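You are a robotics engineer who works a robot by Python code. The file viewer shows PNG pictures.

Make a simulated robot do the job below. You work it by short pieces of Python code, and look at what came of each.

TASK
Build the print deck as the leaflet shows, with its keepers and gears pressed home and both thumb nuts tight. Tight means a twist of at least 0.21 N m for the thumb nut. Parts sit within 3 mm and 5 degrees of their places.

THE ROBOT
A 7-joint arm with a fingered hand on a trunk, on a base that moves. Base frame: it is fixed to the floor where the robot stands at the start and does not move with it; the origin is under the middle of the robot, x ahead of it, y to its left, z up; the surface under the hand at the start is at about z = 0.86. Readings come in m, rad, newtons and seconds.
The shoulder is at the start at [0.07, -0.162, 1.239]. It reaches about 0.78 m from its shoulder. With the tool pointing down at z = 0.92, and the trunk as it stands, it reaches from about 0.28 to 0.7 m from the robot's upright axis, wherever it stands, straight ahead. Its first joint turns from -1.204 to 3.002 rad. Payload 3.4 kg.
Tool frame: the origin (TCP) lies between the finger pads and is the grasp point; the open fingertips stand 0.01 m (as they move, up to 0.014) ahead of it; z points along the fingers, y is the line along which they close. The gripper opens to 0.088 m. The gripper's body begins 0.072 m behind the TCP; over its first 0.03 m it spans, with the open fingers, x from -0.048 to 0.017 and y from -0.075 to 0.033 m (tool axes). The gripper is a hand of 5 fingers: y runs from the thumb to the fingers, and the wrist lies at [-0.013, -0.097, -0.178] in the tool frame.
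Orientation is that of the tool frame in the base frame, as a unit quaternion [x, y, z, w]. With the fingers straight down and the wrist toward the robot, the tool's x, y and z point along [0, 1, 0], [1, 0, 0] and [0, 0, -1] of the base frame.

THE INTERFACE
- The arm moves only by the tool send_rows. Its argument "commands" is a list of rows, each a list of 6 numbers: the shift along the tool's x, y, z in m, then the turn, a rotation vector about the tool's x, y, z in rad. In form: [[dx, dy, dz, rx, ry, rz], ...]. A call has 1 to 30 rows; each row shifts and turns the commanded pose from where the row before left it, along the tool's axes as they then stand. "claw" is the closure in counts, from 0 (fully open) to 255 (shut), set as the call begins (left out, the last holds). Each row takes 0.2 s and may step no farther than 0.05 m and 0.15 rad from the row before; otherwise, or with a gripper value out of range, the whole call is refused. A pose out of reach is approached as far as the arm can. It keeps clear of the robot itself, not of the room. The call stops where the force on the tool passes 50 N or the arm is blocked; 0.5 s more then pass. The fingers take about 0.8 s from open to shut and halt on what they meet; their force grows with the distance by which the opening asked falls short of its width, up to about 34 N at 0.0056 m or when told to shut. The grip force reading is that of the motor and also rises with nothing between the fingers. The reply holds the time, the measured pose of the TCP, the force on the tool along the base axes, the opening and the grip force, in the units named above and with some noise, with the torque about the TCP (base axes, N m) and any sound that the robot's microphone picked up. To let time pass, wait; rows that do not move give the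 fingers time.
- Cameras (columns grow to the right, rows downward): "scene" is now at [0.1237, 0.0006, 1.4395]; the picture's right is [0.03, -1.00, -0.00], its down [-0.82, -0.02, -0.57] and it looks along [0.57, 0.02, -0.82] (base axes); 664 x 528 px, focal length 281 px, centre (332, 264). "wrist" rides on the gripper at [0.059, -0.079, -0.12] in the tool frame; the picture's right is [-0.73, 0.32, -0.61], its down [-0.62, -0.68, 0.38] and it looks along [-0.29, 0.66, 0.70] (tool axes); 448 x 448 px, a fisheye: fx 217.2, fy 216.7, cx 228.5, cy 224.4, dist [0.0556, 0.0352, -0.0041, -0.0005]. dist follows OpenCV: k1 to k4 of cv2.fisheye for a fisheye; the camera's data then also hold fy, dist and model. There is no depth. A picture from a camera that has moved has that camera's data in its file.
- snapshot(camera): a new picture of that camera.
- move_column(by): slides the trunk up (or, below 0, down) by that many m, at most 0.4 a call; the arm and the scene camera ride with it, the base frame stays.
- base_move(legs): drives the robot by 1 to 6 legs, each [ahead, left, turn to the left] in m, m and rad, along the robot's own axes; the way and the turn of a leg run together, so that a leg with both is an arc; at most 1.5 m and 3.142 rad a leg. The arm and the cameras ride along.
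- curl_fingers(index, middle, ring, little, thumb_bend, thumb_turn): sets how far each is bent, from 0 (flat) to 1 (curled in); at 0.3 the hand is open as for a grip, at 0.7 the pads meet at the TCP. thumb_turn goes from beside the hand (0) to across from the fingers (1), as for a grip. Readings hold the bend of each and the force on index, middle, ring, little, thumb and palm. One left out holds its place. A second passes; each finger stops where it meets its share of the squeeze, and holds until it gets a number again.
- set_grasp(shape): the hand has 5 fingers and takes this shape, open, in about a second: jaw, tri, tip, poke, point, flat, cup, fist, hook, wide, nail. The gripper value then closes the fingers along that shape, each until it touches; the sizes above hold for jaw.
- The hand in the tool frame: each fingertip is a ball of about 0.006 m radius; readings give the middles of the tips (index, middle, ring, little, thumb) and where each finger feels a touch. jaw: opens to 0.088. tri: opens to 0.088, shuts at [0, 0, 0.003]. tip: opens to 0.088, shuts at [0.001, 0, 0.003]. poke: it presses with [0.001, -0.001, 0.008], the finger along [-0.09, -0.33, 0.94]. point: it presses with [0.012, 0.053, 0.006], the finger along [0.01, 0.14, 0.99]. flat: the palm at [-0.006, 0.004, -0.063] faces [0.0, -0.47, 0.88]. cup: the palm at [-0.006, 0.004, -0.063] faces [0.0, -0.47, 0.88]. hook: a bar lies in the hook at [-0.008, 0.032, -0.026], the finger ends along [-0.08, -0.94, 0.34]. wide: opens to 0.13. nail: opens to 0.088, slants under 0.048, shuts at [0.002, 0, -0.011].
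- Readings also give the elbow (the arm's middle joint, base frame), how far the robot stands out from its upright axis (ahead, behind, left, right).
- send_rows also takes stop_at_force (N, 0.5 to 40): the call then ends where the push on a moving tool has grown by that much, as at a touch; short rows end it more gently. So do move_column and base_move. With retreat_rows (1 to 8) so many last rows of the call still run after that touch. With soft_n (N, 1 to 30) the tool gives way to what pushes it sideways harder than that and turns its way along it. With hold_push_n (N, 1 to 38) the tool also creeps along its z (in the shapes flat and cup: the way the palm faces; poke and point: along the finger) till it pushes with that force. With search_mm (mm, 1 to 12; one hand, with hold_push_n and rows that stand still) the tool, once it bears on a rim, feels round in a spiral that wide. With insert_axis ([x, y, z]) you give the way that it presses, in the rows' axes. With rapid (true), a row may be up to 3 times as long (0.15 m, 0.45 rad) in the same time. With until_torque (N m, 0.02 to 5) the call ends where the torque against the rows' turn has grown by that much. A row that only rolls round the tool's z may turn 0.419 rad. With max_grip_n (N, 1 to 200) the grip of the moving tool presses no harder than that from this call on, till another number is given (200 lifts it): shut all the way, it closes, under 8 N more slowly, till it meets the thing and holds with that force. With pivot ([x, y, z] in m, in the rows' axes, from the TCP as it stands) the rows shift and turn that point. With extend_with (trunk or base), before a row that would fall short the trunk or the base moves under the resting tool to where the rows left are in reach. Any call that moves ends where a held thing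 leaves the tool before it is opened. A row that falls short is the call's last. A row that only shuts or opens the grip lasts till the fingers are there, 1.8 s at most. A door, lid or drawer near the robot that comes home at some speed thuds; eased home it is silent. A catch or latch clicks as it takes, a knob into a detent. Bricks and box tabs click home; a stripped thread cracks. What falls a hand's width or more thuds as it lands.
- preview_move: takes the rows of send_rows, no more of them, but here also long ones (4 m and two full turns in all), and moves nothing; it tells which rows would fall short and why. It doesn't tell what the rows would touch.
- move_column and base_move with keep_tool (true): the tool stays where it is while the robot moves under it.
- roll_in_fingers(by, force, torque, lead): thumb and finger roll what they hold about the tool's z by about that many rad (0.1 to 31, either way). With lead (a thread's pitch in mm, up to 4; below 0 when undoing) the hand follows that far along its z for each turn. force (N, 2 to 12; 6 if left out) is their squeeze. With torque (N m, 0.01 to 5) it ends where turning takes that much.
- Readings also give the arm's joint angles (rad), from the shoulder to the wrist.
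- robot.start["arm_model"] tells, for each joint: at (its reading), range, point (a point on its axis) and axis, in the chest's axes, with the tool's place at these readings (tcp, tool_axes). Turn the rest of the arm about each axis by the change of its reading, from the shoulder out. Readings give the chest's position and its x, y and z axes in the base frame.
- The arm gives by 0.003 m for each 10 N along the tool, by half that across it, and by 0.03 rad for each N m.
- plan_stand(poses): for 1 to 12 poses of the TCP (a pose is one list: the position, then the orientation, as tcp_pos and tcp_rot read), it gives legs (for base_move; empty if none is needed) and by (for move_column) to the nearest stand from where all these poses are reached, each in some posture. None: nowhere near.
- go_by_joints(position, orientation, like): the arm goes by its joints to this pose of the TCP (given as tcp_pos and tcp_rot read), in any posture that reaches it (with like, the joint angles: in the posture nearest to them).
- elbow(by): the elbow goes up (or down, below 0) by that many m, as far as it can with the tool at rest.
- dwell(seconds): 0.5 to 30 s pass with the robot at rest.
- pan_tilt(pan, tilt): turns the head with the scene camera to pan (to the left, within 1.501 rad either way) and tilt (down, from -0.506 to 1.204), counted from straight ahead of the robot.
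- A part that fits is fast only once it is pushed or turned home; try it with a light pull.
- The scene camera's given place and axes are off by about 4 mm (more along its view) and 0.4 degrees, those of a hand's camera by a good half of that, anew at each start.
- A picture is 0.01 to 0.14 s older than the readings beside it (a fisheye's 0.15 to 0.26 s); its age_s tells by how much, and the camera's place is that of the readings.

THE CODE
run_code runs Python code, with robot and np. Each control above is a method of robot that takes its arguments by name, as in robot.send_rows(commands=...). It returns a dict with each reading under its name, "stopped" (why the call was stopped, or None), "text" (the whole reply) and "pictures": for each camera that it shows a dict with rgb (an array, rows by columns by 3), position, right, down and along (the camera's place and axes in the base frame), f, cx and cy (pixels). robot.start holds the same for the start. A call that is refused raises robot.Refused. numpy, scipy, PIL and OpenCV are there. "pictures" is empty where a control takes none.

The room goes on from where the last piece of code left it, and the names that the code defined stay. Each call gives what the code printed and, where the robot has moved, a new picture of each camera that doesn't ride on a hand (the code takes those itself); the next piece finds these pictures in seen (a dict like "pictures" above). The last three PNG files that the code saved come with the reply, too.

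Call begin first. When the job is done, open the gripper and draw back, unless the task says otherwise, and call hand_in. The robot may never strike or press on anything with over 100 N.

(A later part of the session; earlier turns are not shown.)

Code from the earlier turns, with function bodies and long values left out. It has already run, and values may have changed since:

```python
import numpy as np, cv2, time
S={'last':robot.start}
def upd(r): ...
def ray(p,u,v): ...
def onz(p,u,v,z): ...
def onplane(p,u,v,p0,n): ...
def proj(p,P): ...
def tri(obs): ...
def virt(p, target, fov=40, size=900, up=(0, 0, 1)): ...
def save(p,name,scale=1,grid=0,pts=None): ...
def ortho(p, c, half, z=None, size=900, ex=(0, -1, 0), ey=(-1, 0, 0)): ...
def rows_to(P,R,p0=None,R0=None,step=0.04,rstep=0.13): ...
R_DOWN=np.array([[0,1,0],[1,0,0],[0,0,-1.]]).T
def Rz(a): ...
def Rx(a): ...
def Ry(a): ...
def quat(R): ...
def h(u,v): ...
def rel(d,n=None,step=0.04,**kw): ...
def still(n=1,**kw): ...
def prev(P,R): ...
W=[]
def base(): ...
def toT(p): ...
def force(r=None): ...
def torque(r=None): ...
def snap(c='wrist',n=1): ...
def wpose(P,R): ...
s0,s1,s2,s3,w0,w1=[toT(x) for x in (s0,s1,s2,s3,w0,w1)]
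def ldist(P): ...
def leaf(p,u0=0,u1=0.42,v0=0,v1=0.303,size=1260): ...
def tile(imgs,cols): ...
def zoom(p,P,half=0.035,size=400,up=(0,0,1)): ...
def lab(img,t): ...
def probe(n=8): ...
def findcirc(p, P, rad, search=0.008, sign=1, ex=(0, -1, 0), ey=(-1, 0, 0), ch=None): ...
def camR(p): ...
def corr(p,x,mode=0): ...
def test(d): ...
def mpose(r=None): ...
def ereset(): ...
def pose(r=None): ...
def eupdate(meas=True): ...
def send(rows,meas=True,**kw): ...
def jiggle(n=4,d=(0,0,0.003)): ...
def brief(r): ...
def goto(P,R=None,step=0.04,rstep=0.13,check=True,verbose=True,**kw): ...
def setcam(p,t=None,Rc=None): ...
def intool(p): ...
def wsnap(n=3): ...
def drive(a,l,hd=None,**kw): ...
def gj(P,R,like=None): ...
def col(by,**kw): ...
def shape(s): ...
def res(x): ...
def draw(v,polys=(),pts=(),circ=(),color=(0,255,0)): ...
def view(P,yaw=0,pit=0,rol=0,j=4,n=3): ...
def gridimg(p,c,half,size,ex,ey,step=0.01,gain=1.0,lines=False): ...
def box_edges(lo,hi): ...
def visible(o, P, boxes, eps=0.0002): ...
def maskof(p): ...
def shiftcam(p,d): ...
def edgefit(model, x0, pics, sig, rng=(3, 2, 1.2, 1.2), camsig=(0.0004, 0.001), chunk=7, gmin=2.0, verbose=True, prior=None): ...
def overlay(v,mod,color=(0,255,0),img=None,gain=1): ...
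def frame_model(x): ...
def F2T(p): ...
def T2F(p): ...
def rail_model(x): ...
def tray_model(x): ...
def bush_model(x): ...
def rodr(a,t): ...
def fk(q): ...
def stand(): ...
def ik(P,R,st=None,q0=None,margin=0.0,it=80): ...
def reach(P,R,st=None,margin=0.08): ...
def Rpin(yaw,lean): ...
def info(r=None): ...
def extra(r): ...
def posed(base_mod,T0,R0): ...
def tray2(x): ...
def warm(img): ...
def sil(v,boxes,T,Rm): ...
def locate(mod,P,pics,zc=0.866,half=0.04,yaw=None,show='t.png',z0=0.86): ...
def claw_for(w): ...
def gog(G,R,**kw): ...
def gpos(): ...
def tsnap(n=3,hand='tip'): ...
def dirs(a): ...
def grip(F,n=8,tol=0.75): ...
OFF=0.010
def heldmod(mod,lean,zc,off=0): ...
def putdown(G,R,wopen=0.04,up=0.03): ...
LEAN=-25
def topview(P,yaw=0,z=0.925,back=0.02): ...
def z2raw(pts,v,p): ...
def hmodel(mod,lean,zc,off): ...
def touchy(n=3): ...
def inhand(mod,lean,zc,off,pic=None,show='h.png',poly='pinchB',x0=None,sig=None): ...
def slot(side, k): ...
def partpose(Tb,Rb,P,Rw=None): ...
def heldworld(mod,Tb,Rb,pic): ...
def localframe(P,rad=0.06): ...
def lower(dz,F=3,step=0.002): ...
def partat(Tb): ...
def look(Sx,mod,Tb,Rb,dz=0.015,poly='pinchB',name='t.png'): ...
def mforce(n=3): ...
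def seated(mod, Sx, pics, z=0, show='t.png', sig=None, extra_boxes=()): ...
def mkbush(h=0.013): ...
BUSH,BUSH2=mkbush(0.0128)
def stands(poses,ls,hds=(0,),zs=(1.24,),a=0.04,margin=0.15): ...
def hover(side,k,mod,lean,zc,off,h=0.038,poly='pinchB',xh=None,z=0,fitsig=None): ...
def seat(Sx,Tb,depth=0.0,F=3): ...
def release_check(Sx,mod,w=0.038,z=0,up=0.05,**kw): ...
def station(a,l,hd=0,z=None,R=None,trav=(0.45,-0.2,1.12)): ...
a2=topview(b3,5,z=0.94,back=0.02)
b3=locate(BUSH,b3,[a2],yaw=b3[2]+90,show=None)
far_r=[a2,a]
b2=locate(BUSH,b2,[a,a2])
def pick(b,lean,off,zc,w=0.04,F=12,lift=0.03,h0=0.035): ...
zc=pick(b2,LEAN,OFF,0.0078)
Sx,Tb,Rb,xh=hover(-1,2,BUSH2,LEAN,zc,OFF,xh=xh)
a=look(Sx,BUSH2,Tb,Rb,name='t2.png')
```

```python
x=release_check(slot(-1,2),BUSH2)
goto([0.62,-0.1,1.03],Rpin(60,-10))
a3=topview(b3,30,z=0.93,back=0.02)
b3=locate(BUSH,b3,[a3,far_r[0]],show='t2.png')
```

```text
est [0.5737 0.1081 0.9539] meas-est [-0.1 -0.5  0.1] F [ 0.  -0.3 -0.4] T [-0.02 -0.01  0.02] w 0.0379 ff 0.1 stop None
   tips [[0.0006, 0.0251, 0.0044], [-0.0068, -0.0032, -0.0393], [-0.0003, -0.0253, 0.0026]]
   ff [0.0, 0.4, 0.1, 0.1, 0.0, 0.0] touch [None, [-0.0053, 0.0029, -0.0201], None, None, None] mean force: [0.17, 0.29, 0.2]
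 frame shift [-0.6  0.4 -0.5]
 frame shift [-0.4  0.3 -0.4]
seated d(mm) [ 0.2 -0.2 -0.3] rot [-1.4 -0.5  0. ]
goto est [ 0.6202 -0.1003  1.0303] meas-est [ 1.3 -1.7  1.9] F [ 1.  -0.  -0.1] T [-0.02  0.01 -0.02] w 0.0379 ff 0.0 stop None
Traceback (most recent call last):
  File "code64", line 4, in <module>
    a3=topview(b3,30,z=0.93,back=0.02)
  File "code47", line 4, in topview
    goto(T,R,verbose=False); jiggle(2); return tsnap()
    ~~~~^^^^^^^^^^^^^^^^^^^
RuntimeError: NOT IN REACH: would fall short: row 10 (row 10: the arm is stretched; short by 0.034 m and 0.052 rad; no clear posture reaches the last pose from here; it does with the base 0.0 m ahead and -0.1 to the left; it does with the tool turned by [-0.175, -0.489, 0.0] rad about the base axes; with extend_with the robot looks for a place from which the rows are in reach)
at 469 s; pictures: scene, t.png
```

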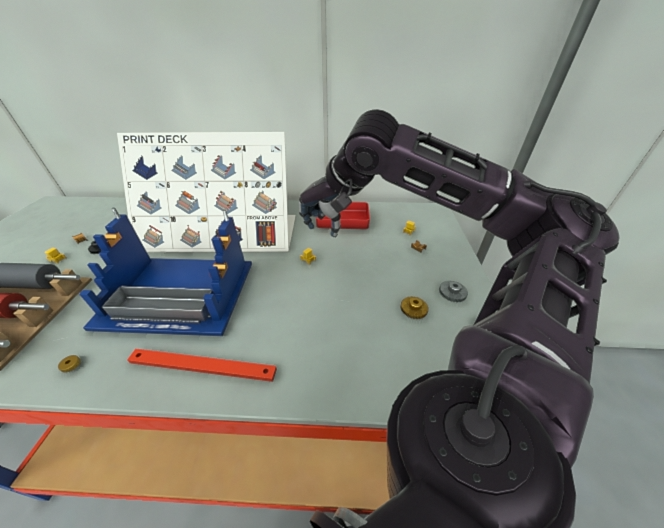

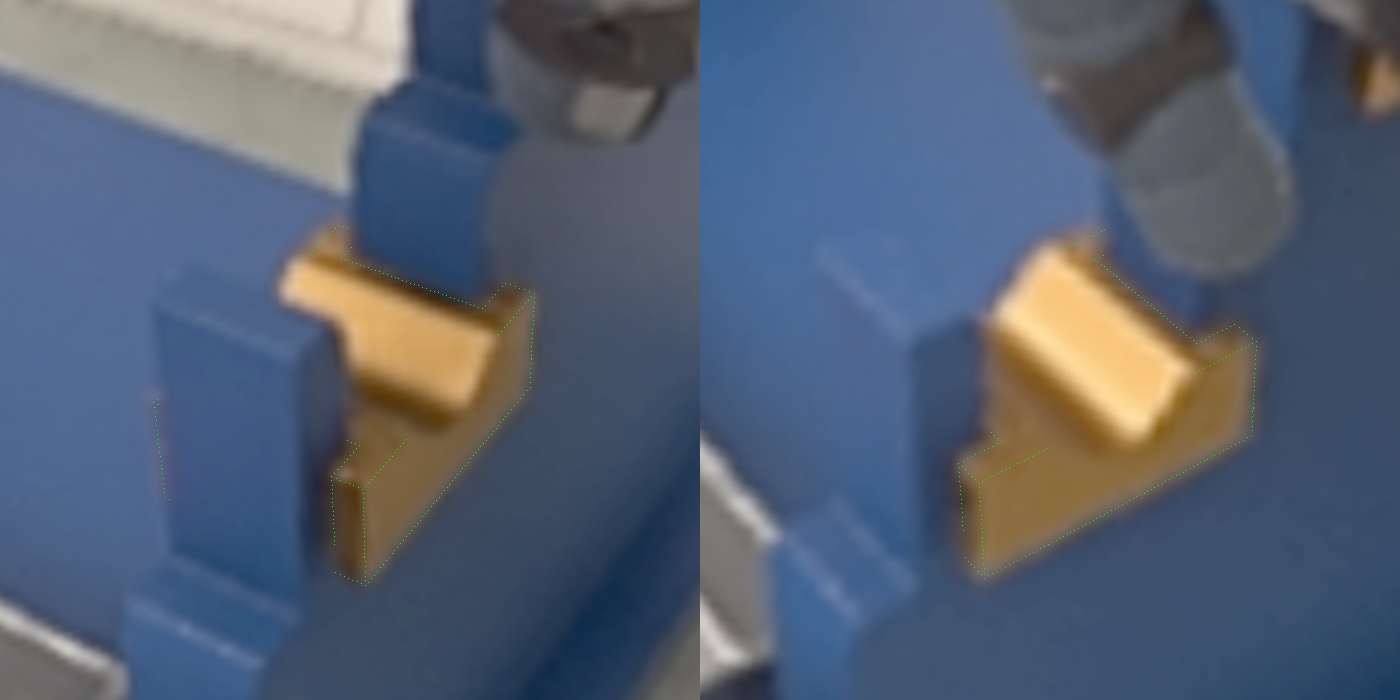

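```python
zc=pick([b3[0],b3[1],b3[2]+90],0,0,0.0078,w=0.044,F=8)
a=tsnap(); save(zoom(intool(a),[0,0,0.003],0.03,600,up=(0,0,-1)),'h.png')
STG=np.array([0.66,-0.17,0.86+zc])
gog([0.74,-0.27,0.93],Rpin(20,0)); gog(STG+[0,0,0.04],Rpin(-5,0))
putdown(STG,Rpin(-5,0),wopen=0.046,up=0.05)
b3=np.array([STG[0],STG[1],85])
a2=topview(b3,40)
Rg=Rpin(85,LEAN); ax,lat=dirs(85)
gog(np.array([b3[0],b3[1],0.915])-0.02*lat,Rg); jiggle(2); a=tsnap()
b3=locate(BUSH,b3,[a2,a])
```

```text
est [ 0.7921 -0.3499  0.8708] meas-est [0.8 0.4 0.3] F [-0.4 -0.5  0. ] T [ 0.04 -0.02  0.  ] w 0.0183 ff 8.3 stop None
   tips [[0.0017, 0.0128, 0.0026], [-0.007, -0.0025, -0.0494], [-0.0004, -0.0188, 0.0021]]
   ff [7.3, 0.1, 0.0, 0.1, 7.3, 0.1] touch [[0.0011, 0.0086, 0.0028], None, None, None, [0.0004, -0.0156, 0.002]] mean force: [0.12, 0.06, 0.0]

est [ 0.7921 -0.3497  0.9009] meas-est [0.6 2.3 0.5] F [ 0.  -0.1 -0.8] T [0.01 0.01 0.02] w 0.0183 ff 7.5 stop None
   tips [[0.0017, 0.0128, 0.0026], [-0.0067, -0.0023, -0.0504], [-0.0004, -0.0188, 0.0021]]
   ff [7.2, 0.1, 0.0, 0.0, 7.3, 0.0] touch [[0.0008, 0.0089, 0.0039], None, None, None, [0.0001, -0.0148, 0.0023]] mean force: [-0.35, -0.01, -0.63]
goto est [ 0.7399 -0.2699  0.9329] meas-est [-0.7  0.9 -0.4] F [ 0.1 -0.4 -0.7] T [0.02 0.   0.01] w 0.0181 ff 8.4 stop None
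goto est [ 0.6599 -0.17    0.9108] meas-est [-0.7 -0.2 -0.1] F [-0.   0.1 -1.6] T [ 0.02 -0.02  0.01] w 0.018 ff 7.8 stop None
put est [ 0.66   -0.17    0.8711] meas-est [ 0.2 -0.4 -0. ] F [-0.3 -0.3 -1.1] T [-0.02  0.02  0.  ] w 0.018 ff 7.9 stop None
mean force: [0.18, 0.1, -0.06]
goto est [ 0.6786 -0.1716  0.9179] meas-est [-0.3  0.1  1.2] F [ 0.3 -0.7 -1.1] T [-0.02 -0.02  0.  ] w 0.0468 ff 0.0 stop None
locate [  0.6587  -0.1689 175.3796] -> [  0.6584  -0.1687 175.2578] axis 85.3 sd [0.0003 0.0003 0.3058]
at 498 s; pictures: scene, h.png, t.png
```

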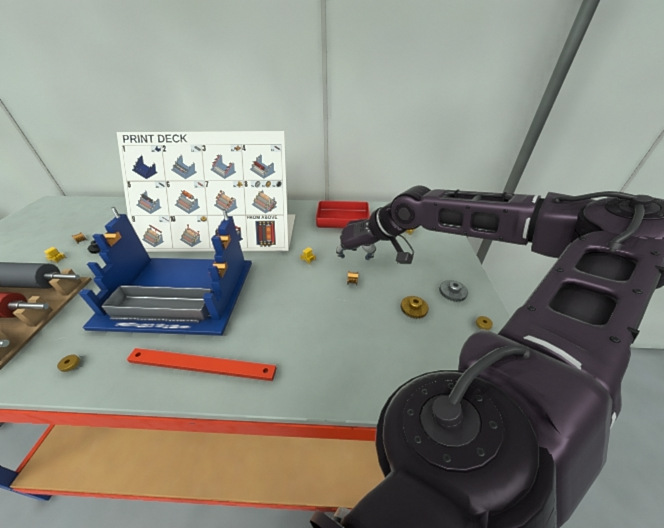

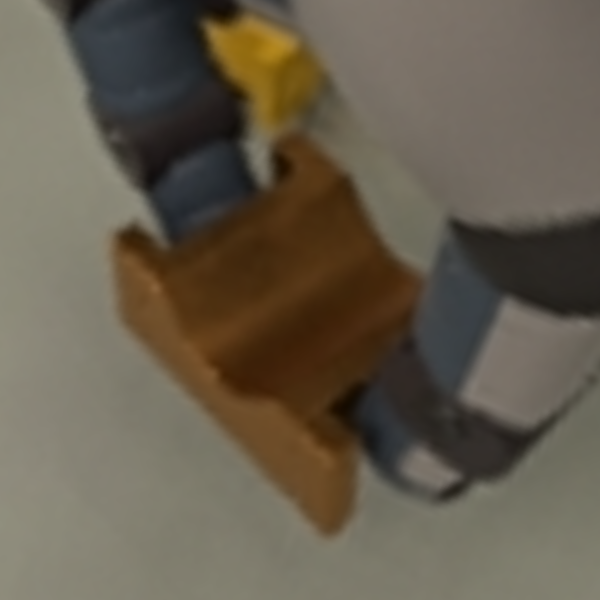

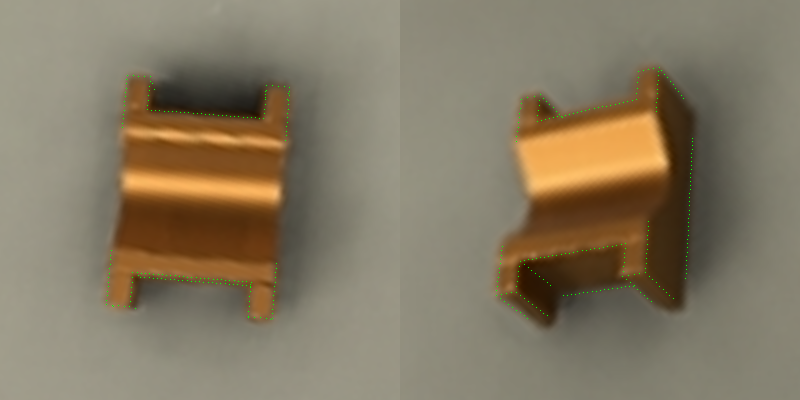

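```python
zc=pick(b3,LEAN,OFF,0.0078)
rel([-0.02,0,0.06])
Tb,Rb,xh=inhand(BUSH2,LEAN,zc,OFF)
goto([0.55,0.0,1.02],Rpin(88,LEAN)); goto([0.53,0.107,1.02],Rpin(89,LEAN))
Sx,Tb,Rb,xh=hover(-1,1,BUSH2,LEAN,zc,OFF,xh=xh)
e=seat(Sx,Tb); a=look(Sx,BUSH2,Tb,Rb,name='t2.png')
```

```text
est [ 0.6472 -0.1665  0.8705] meas-est [-0.5  0.2  0.2] F [-1.  -0.8  0. ] T [-0.02 -0.   -0.01] w 0.0191 ff 12.3 stop None
   tips [[0.0006, 0.0137, 0.0028], [-0.0066, -0.0029, -0.0456], [-0.0001, -0.0167, 0.0021]]
   ff [10.6, 0.1, 0.0, 0.0, 10.6, 0.0] touch [[0.0012, 0.0097, 0.0031], None, None, None, [-0.0001, -0.0137, 0.0019]] mean force: [0.17, 0.21, 0.11]

est [ 0.6473 -0.1664  0.9006] meas-est [0.2 0.6 0.3] F [ 0.3 -0.1 -0.9] T [ 0.01 -0.02  0.01] w 0.019 ff 11.7 stop None
   tips [[0.0006, 0.0137, 0.0028], [-0.0068, -0.0024, -0.05], [-0.0001, -0.0167, 0.0021]]
   ff [10.8, 0.0, 0.0, 0.0, 10.6, 0.0] touch [[0.0012, 0.0107, 0.0033], None, None, None, [-0.0002, -0.0122, 0.0023]] mean force: [-0.46, 0.15, -0.33]
inhand d(mm) [-0.24 -1.07 -0.28] rot(deg) [0.2 2.2 0.3] touch y -0.92 sd [ 0.3  0.2  0.3 13.9 22.7 14.4]
goto est [0.55   0.0001 1.0201] meas-est [-0.3  1.2  0.5] F [-0.7  0.2 -1.9] T [ 0.01  0.04 -0.04] w 0.019 ff 12.3 stop None
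goto est [0.53   0.1069 1.0201] meas-est [-0.3 -0.6  0.5] F [ 0.1 -0.6 -0.6] T [-0.03  0.01  0.01] w 0.0185 ff 11.9 stop None
inhand d(mm) [-1.05 -0.99 -0.01] rot(deg) [ 0.3  3.5 -0.9] touch y -1.1 sd [ 0.3  0.2  0.3 12.5 21.4 11.1]
frame shift [ 0.22 -0.77 -0.37] [0.4  0.26 0.4 ]
correction [ 0.82 -1.13 -0.57]
est [0.5331 0.1083 0.9239] meas-est [-0.9 -0.5  0. ] F [-0.6  0.   1.6] T [ 0.01  0.02 -0.04] w 0.0185 ff 11.6 stop stopped in row 20: the force on the tool changed by as much as was asked; the commanded pose now lies on the row's line, as far along as the tool got
   tips [[0.0006, 0.0137, 0.0028], [-0.0068, -0.0024, -0.05], [0.0017, -0.0163, 0.0012]]
   ff [11.2, 0.0, 0.1, 0.0, 10.7, 0.0] touch [[0.0011, 0.01, 0.0033], None, None, None, [0.0015, -0.0128, 0.0022]] stopped in row 20: the force on the tool changed by as much 
part - seat [ 0. -0.  4.]
at 521 s; pictures: scene, h.png, t.png, t2.png
```

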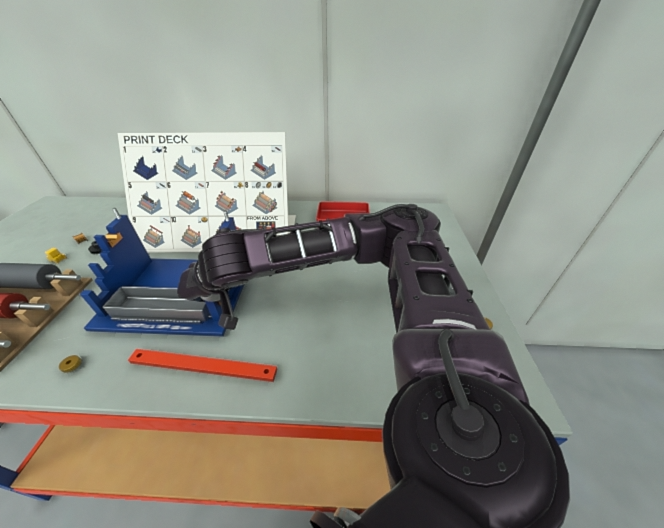

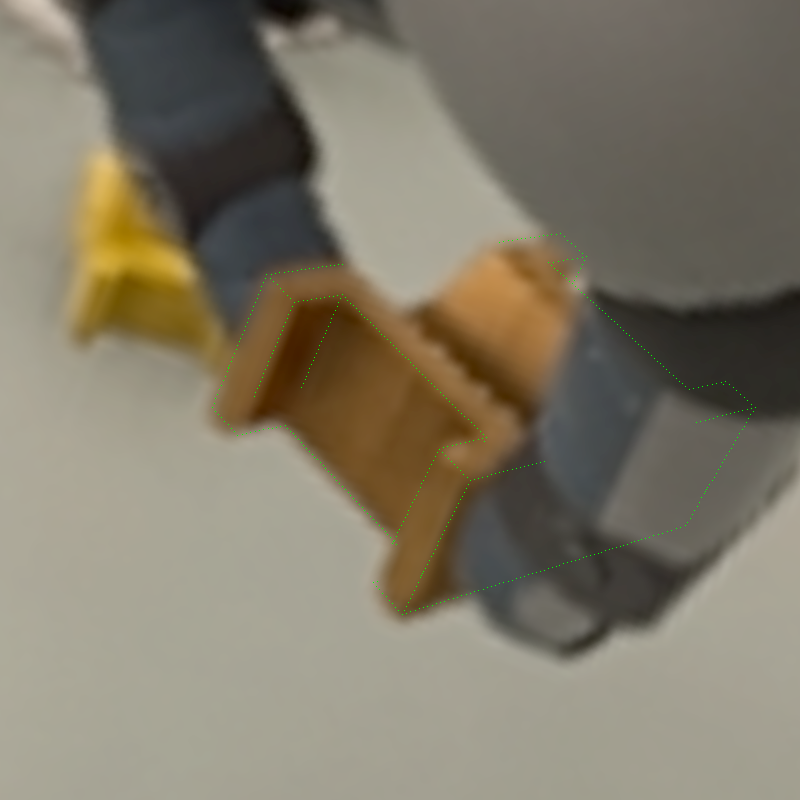

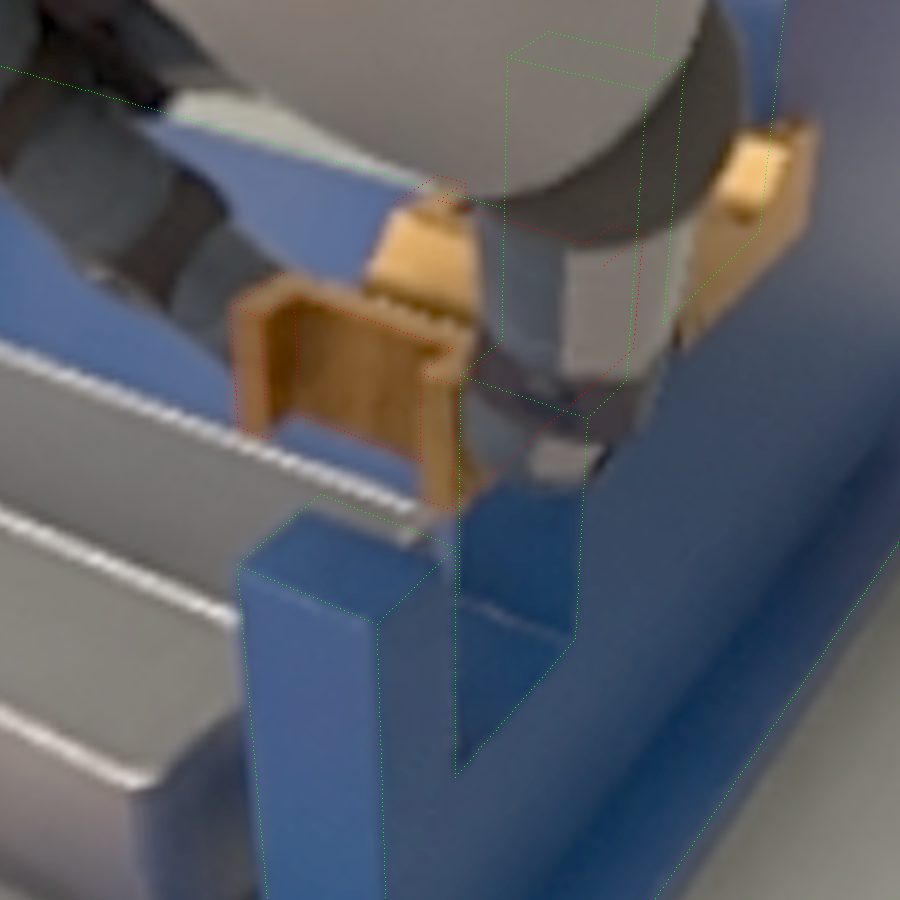

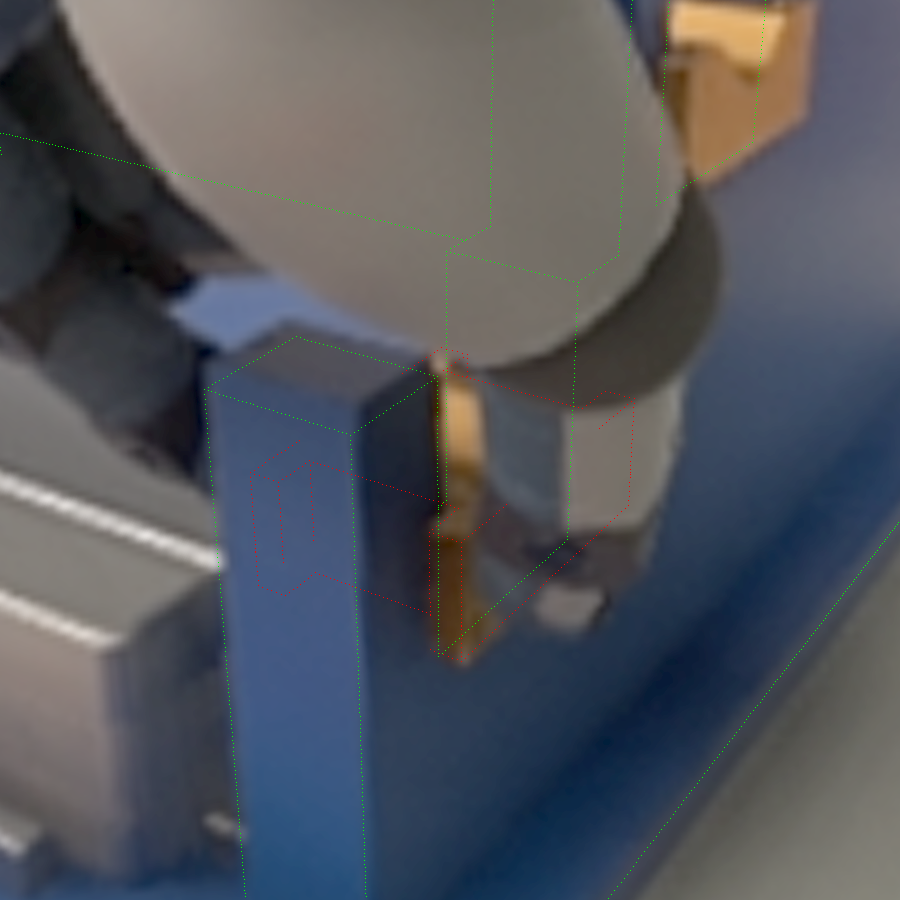

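```python
x=release_check(slot(-1,1),BUSH2)
```

```text
est [0.533  0.1081 0.9238] meas-est [-0.7 -0.5 -0.4] F [ 0.6  0.2 -0.2] T [ 0.01 -0.01  0.  ] w 0.0383 ff 0.0 stop None
   tips [[0.0015, 0.0251, 0.0037], [-0.0071, -0.0036, -0.0402], [-0.0001, -0.0264, 0.0024]]
   ff [0.0, 0.0, 0.0, 0.0, 0.0, 0.0] touch None mean force: [-0.22, 0.03, 0.01]
 frame shift [-0.1  0.2  0.1]
 frame shift [-0.4  0.9  0.7]
seated d(mm) [-0.1 -0.3 -0.4] rot [-1.4  2.8  1.1]
at 528 s; pictures: scene, t.png
```

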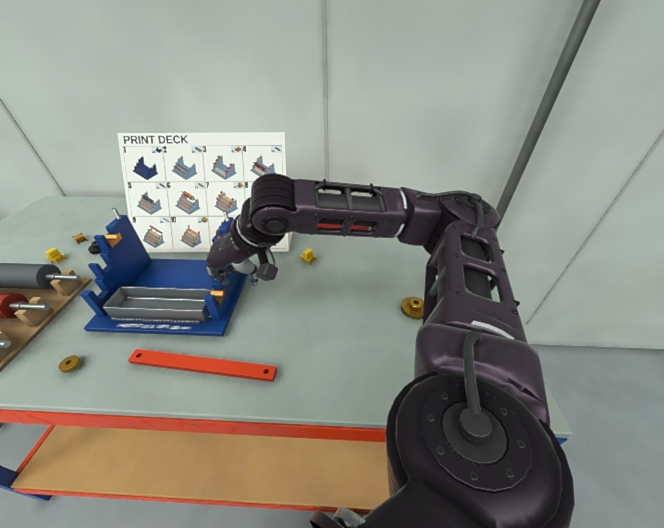

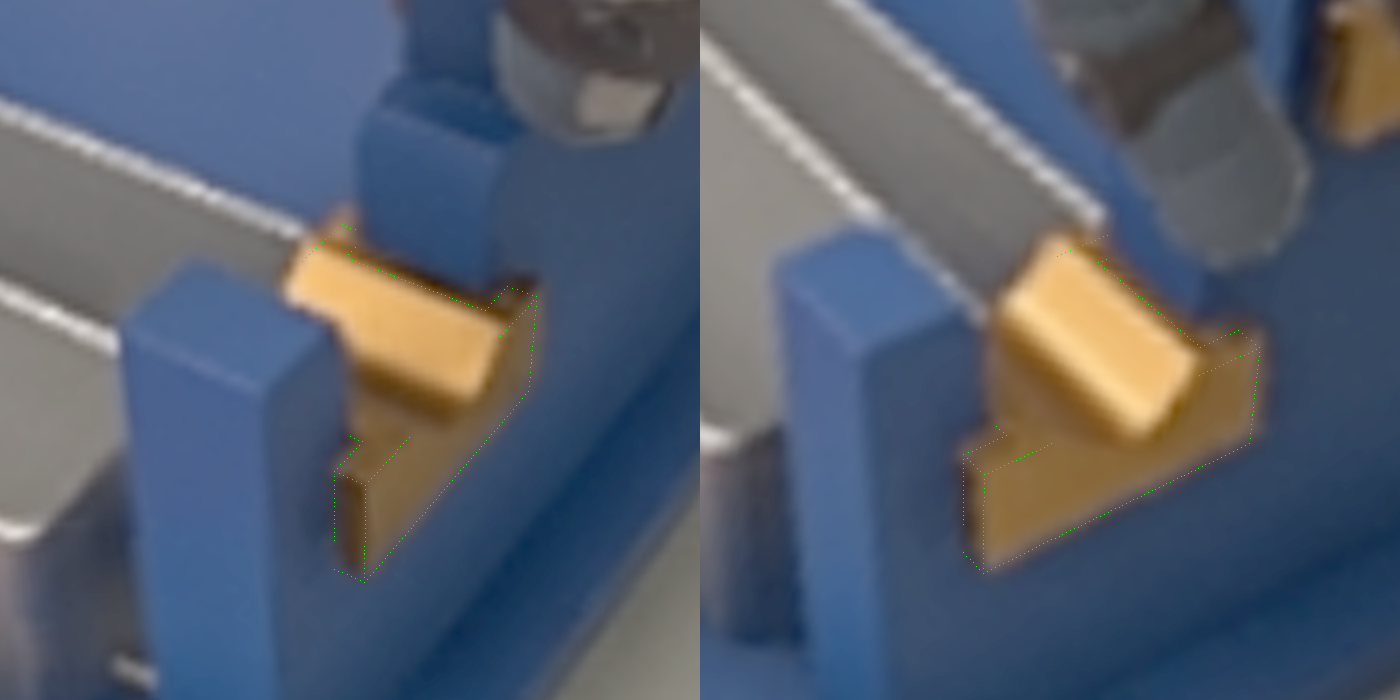

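```python
goto([0.5,0.02,1.04],Rpin(75,-10),verbose=False); goto([0.47,0.02,1.12],Rpin(75,-10),verbose=False)
col(0.13,keep_tool=True); print(S['last']['elbow'])
col(0.1)
drive(0.04,0.85,base()[2])
upd(robot.pan_tilt(pan=-1.3,tilt=0.7)); s6=snap('scene',4); save(s6,'s.png',2)
print(stand(),S['last']['elbow'])
```

```text
col est [0.4707 0.0207 1.1196] meas-est [0. 0. 0.] F [ 0.4  0.1 -0.3] T [ 0.    0.   -0.05] w 0.0383 ff 0.2 stop None [0.0361, -0.1845, 1.2358]
[0.4801, -0.3621, 1.2912]
col est [0.4716 0.0196 1.22  ] meas-est [0. 0. 0.] F [-0.1  0.2 -0.5] T [-0.02 -0.01 -0.01] w 0.0383 ff 0.0 stop None [0.0359, -0.184, 1.3343]
drive None a,l,hd 0.0412 0.8439 48.36 est [0.4624 1.035  1.2195] meas-est [0. 0. 0.] F [-0.   0.2 -0.1] T [ 0.02 -0.01 -0.02] w 0.0383 ff 0.2 stop None
[ 0.0438  0.8388 53.7076  1.3347] [0.5633, 0.6538, 1.3918]
at 542 s; pictures: scene, s.png
```

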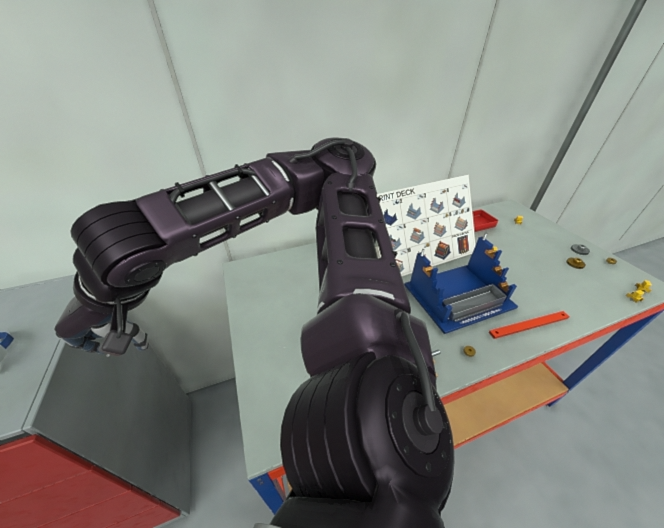

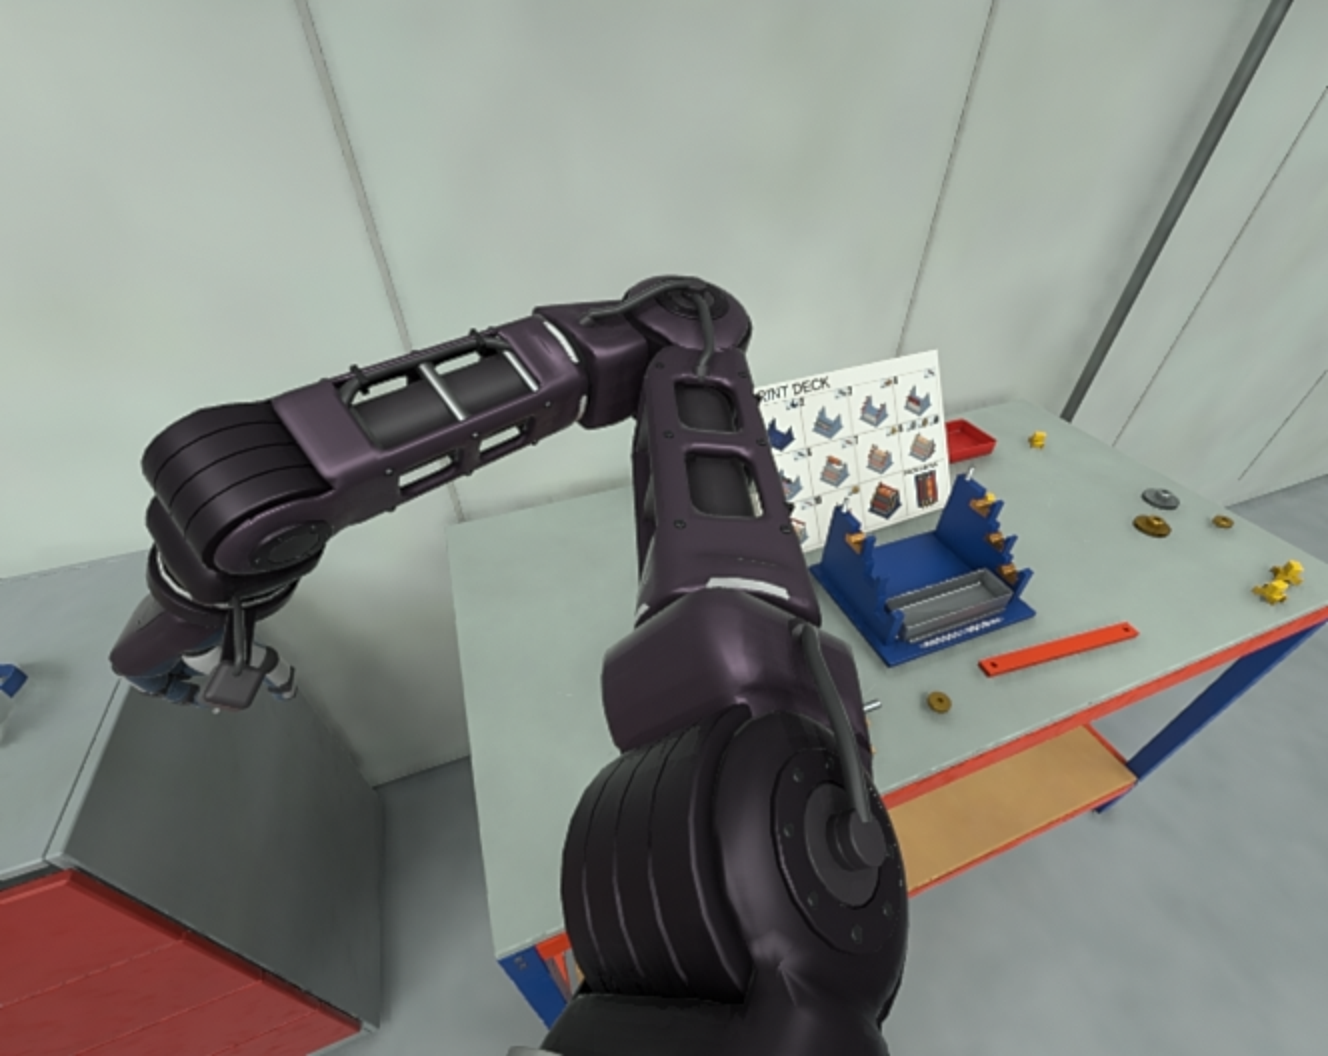

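```python
goto([0.68,0.85,1.15],Rpin(20,0)); 
goto([0.82,0.74,1.12],Rz(-10)@Ry(-15)@R_DOWN); print(S['last']['elbow'],S['last']['joint angles']); jiggle(4)
lv=[tsnap()]; save(lv[0],'w.png',2)
```

```text
goto est [0.6797 0.8508 1.15  ] meas-est [-0.3  0.9 -0.1] F [-0.5  0.8 -0.8] T [-0.02 -0.03  0.05] w 0.0383 ff 0.2 stop None
goto est [0.82   0.7406 1.1201] meas-est [0.1 1.1 0.1] F [-0.1 -0.   0.6] T [-0.04 -0.01  0.03] w 0.0383 ff 0.0 stop None
[0.5176, 0.5691, 1.3125] [2.014, 1.679, -2.176, 1.41, 0.698, -0.913, 1.222]
at 549 s; pictures: scene, w.png
```

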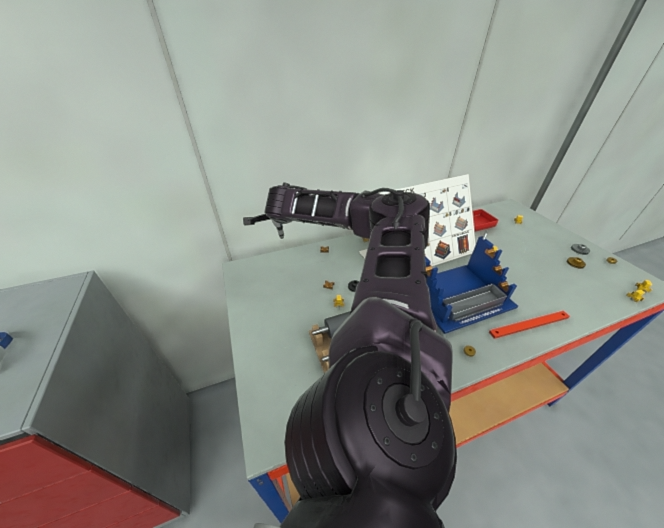

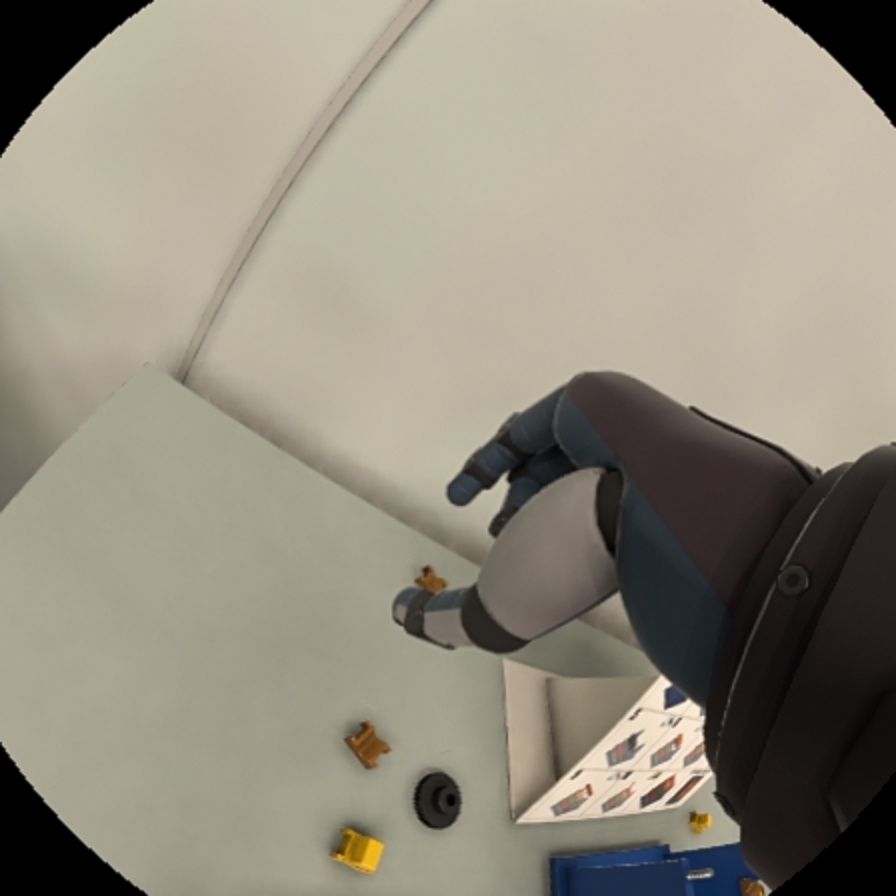

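```python
for P,R in [([0.90,0.70,1.15],Rz(-50)@Ry(-20)@R_DOWN),([0.86,0.68,1.15],Rz(-50)@Ry(-20)@R_DOWN),([0.84,0.68,1.12],Rz(-40)@Ry(-15)@R_DOWN)]:
    t=prev(P,R); print(t[:200])
    if t.startswith('every'): goto(P,R); break
jiggle(2); lv.append(tsnap()); save(lv[-1],'w.png',2); print(S['last']['elbow'])
```

```text
would fall short: row 2 (row 2: the arm is stretched; short by 0.006 m and 0.052 rad; no clear posture reaches the last pose from here; it does with the base 0.1 m ahead and 0.0 to the left; it does w
every row is in reach
fingertips at the last pose, as now bent (base frame): [[0.934, 0.578, 1.155], [0.904, 0.607, 1.187], [0.89, 0.603, 1.193], [0.88, 0.6, 1.197], [0.906, 0.617, 1.139]]
goto est [0.8601 0.6802 1.1498] meas-est [ 0.4  0.9 -0.8] F [-0.3 -0.3 -0.8] T [ 0.02  0.01 -0.02] w 0.0383 ff 0.1 stop None
[0.5703, 0.6551, 1.342]
at 552 s; pictures: scene, w.png
```

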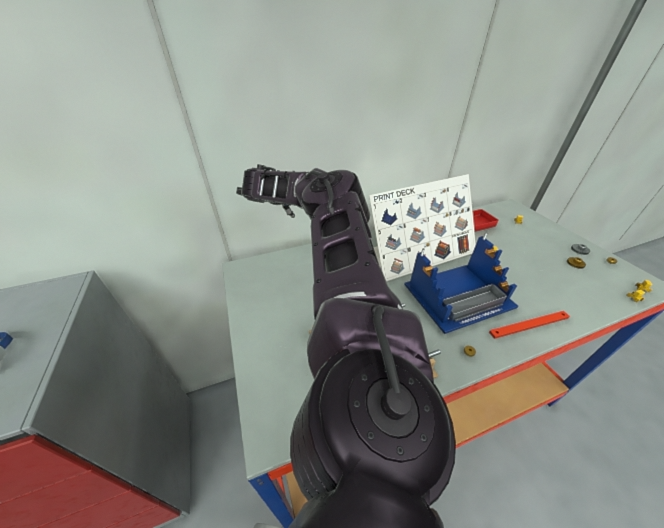

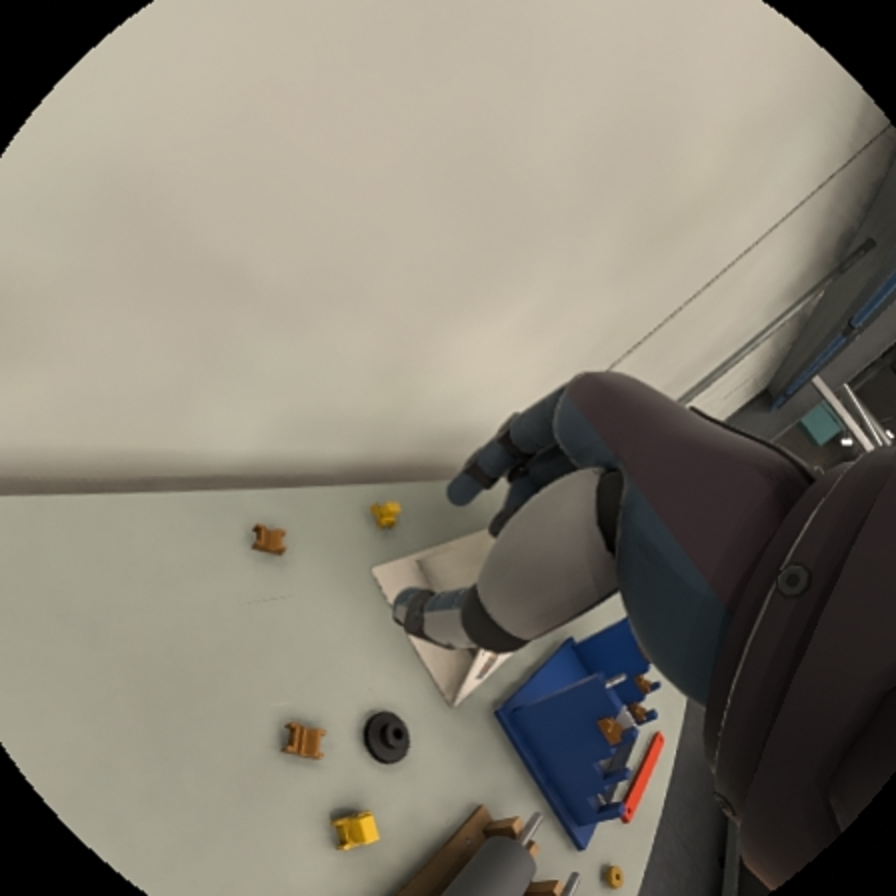

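```python
c=lv[1]
print('k6',onz(c,*h(386,514),0.877),'b6',onz(c,*h(268,540),0.866))
print('foot back L',onz(c,*h(372,569),0.862),'front L',onz(c,*h(454,706),0.862),'foot back',onz(c,*h(486,530),0.862))
print('table back',onz(c,*h(10,495),0.86),onz(c,*h(440,481),0.86))
print('wall seam',tri([(lv[0],*h(183,380)),(s3,*h(394,333))]),tri([(s3,*h(965,213)),(s1,*h(779,292))]))
print('leaf TL',tri([(W[0],*h(221,191)),(W[64],*((269-0)/1.5-0.17,5/1.5-0.17)),(W[66],*(334/1.5-0.17,(751-672)/1.5-0.17))]))
b5=locate(BUSH,[0.79,0.605],[lv[1],lv[0],W[66]],show='t2.png'); b6=locate(BUSH,onz(c,*h(268,540),0.866),[lv[1],W[66]])
save(zoom(c,onz(c,*h(386,514),0.877),0.05,600),'k.png')
```

```text
k6 [1.0054 0.3748 0.877 ] b6 [0.9985 0.5549 0.866 ]
foot back L [0.9412 0.4296 0.862 ] front L [0.7512 0.4186 0.862 ] foot back [0.9523 0.1351 0.862 ]
table back [1.0685 0.7877 0.86  ] [1.0621 0.1824 0.86  ]
wall seam (array([1.0743, 0.8988, 0.8628]), [array([ 1.5, -0.4]), array([-0.6,  0.7])]) (array([ 0.8943, -0.0251,  1.0593]), [array([ 7.7, 33.2]), array([ -8.5, -33.2])])
leaf TL (array([0.8995, 0.4265, 1.1224]), [array([ 0.4, -0.5]), array([0.2, 0.1]), array([-0.5,  0.3])])
locate [ 0.8048  0.6083 53.7839] -> [ 0.8027  0.6095 53.2148] axis -36.8 sd [0.0004 0.0005 0.8653]
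locate [ 0.9993  0.5532 68.8654] -> [ 0.9984  0.5536 75.86  ] axis -14.1 sd [0.0007 0.0006 2.0651]
at 552 s; pictures: t2.png, t.png, k.png
```

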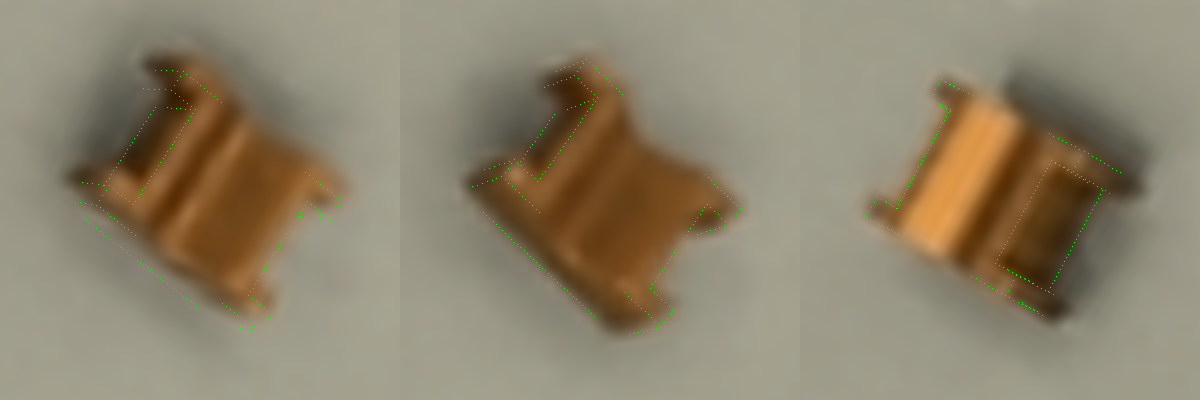

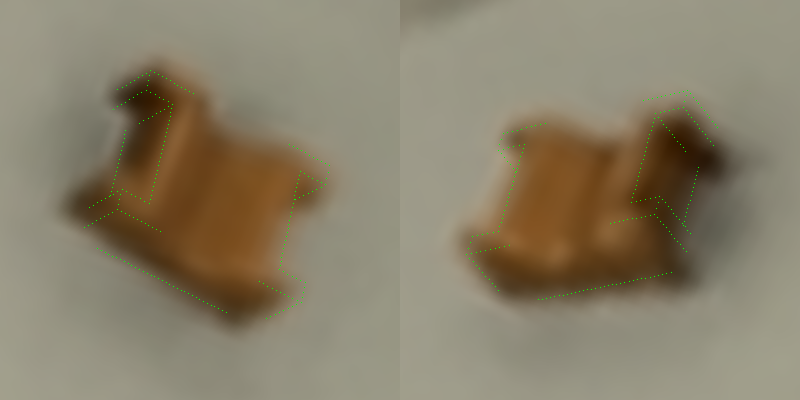

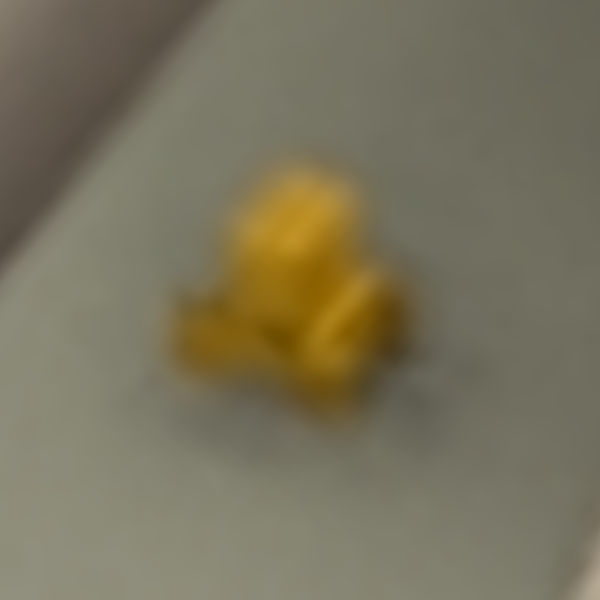

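```python
stands([([b5[0],b5[1],0.87],Rpin(b5[2],-25))],np.arange(0.55,0.96,0.1),(54,66),(1.1,),a=0.06,margin=0.1)
R=Rpin(-10,0)
print(robot.plan_stand(poses=[wpose([b6[0],b6[1],0.871],R)])['text'])
print(robot.plan_stand(poses=[wpose([1.005,0.375,0.89],Rpin(-90,60))])['text'])
print(base())
```

```text
z 1.1 hd 54 0.55:25 0.65:15 0.75:0 0.85:0 0.95:0
z 1.1 hd 66 0.55:26 0.65:0 0.75:0 0.85:0 0.95:5
legs: None
by: None
legs: None
by: None
[0.1197 0.8363 0.844 ]
at 552 s; pictures: scene
```

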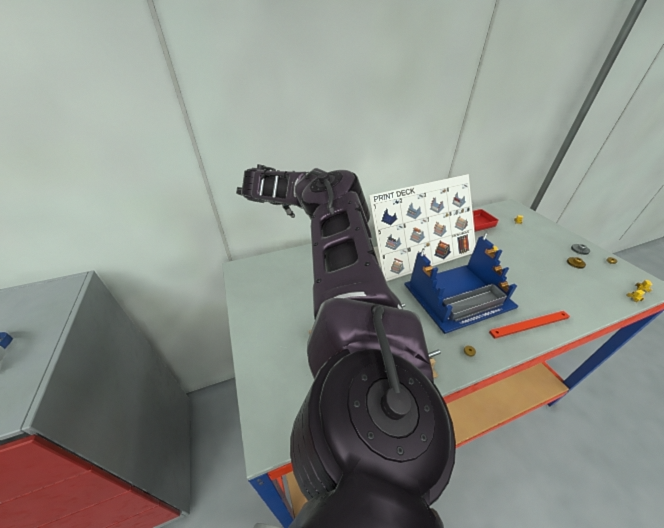

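```python
goto([0.76,0.66,1.08],Rpin(-5,0))
drive(0.055,0.78,base()[2])
goto([0.76,0.62,1.03],Rpin(-5,0))
col(-0.2,keep_tool=True); print(S['last']['elbow'],S['last']['joint angles'],stand())
a2=topview(b5,-5,z=0.94,back=0.03); print(S['last']['elbow'])
Rg=Rpin(b5[2],LEAN); ax,lat=dirs(b5[2])
print(prev(np.array([b5[0],b5[1],0.87])+0.01*lat,Rg)[:300])
gog(np.array([b5[0],b5[1],0.92])-0.02*lat,Rg); jiggle(2); a=tsnap(); print(S['last']['elbow'],S['last']['joint angles'])
b5=locate(BUSH,b5,[a2,a]); lv+=[a2,a]; save(a2,'w.png',2)
```

```text
goto est [0.7599 0.6602 1.0799] meas-est [-0.5  1.2 -0.4] F [ 1.1 -0.1  0.1] T [-0.    0.04 -0.03] w 0.0383 ff 0.1 stop None
drive None a,l,hd 0.0551 0.7745 48.13 est [0.7731 0.599  1.0794] meas-est [0. 0. 0.] F [ 0.7 -0.3  0.7] T [ 0.02 -0.03 -0.03] w 0.0383 ff 0.1 stop None
goto est [0.7596 0.6202 1.0302] meas-est [-0.5  0.2  0.3] F [ 0.   0.6 -0.7] T [ 0.   -0.01 -0.02] w 0.0383 ff 0.2 stop None
col est [0.761  0.6208 1.0316] meas-est [0. 0. 0.] F [-0.   0.5  0.2] T [0.01 0.04 0.  ] w 0.0383 ff 0.0 stop None [0.1281, 0.7662, 1.1316]
[0.4833, 0.4681, 1.118] [1.871, 1.848, -1.477, 1.499, 1.079, -1.412, 0.606] [ 0.0561  0.7748 53.4785  1.1316]
[0.5352, 0.5181, 1.1266]
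every row is in reach
fingertips at the last pose, as now bent (base frame): [[0.88, 0.521, 0.865], [0.867, 0.548, 0.908], [0.859, 0.543, 0.921], [0.852, 0.539, 0.929], [0.842, 0.555, 0.867]]
goto est [0.7914 0.5939 0.9225] meas-est [-0.3 -1.9 -0.7] F [1.  0.1 0.1] T [-0.02 -0.02  0.  ] w 0.0383 ff 0.0 stop None
[0.5605, 0.5599, 1.149] [1.674, 1.449, -1.962, 1.016, 0.969, -1.429, 1.124]
locate [ 0.8042  0.6085 52.3201] -> [ 0.8034  0.6091 52.0517] axis -37.9 sd [0.0002 0.0003 0.3915]
at 569 s; pictures: scene, t.png, w.png
```

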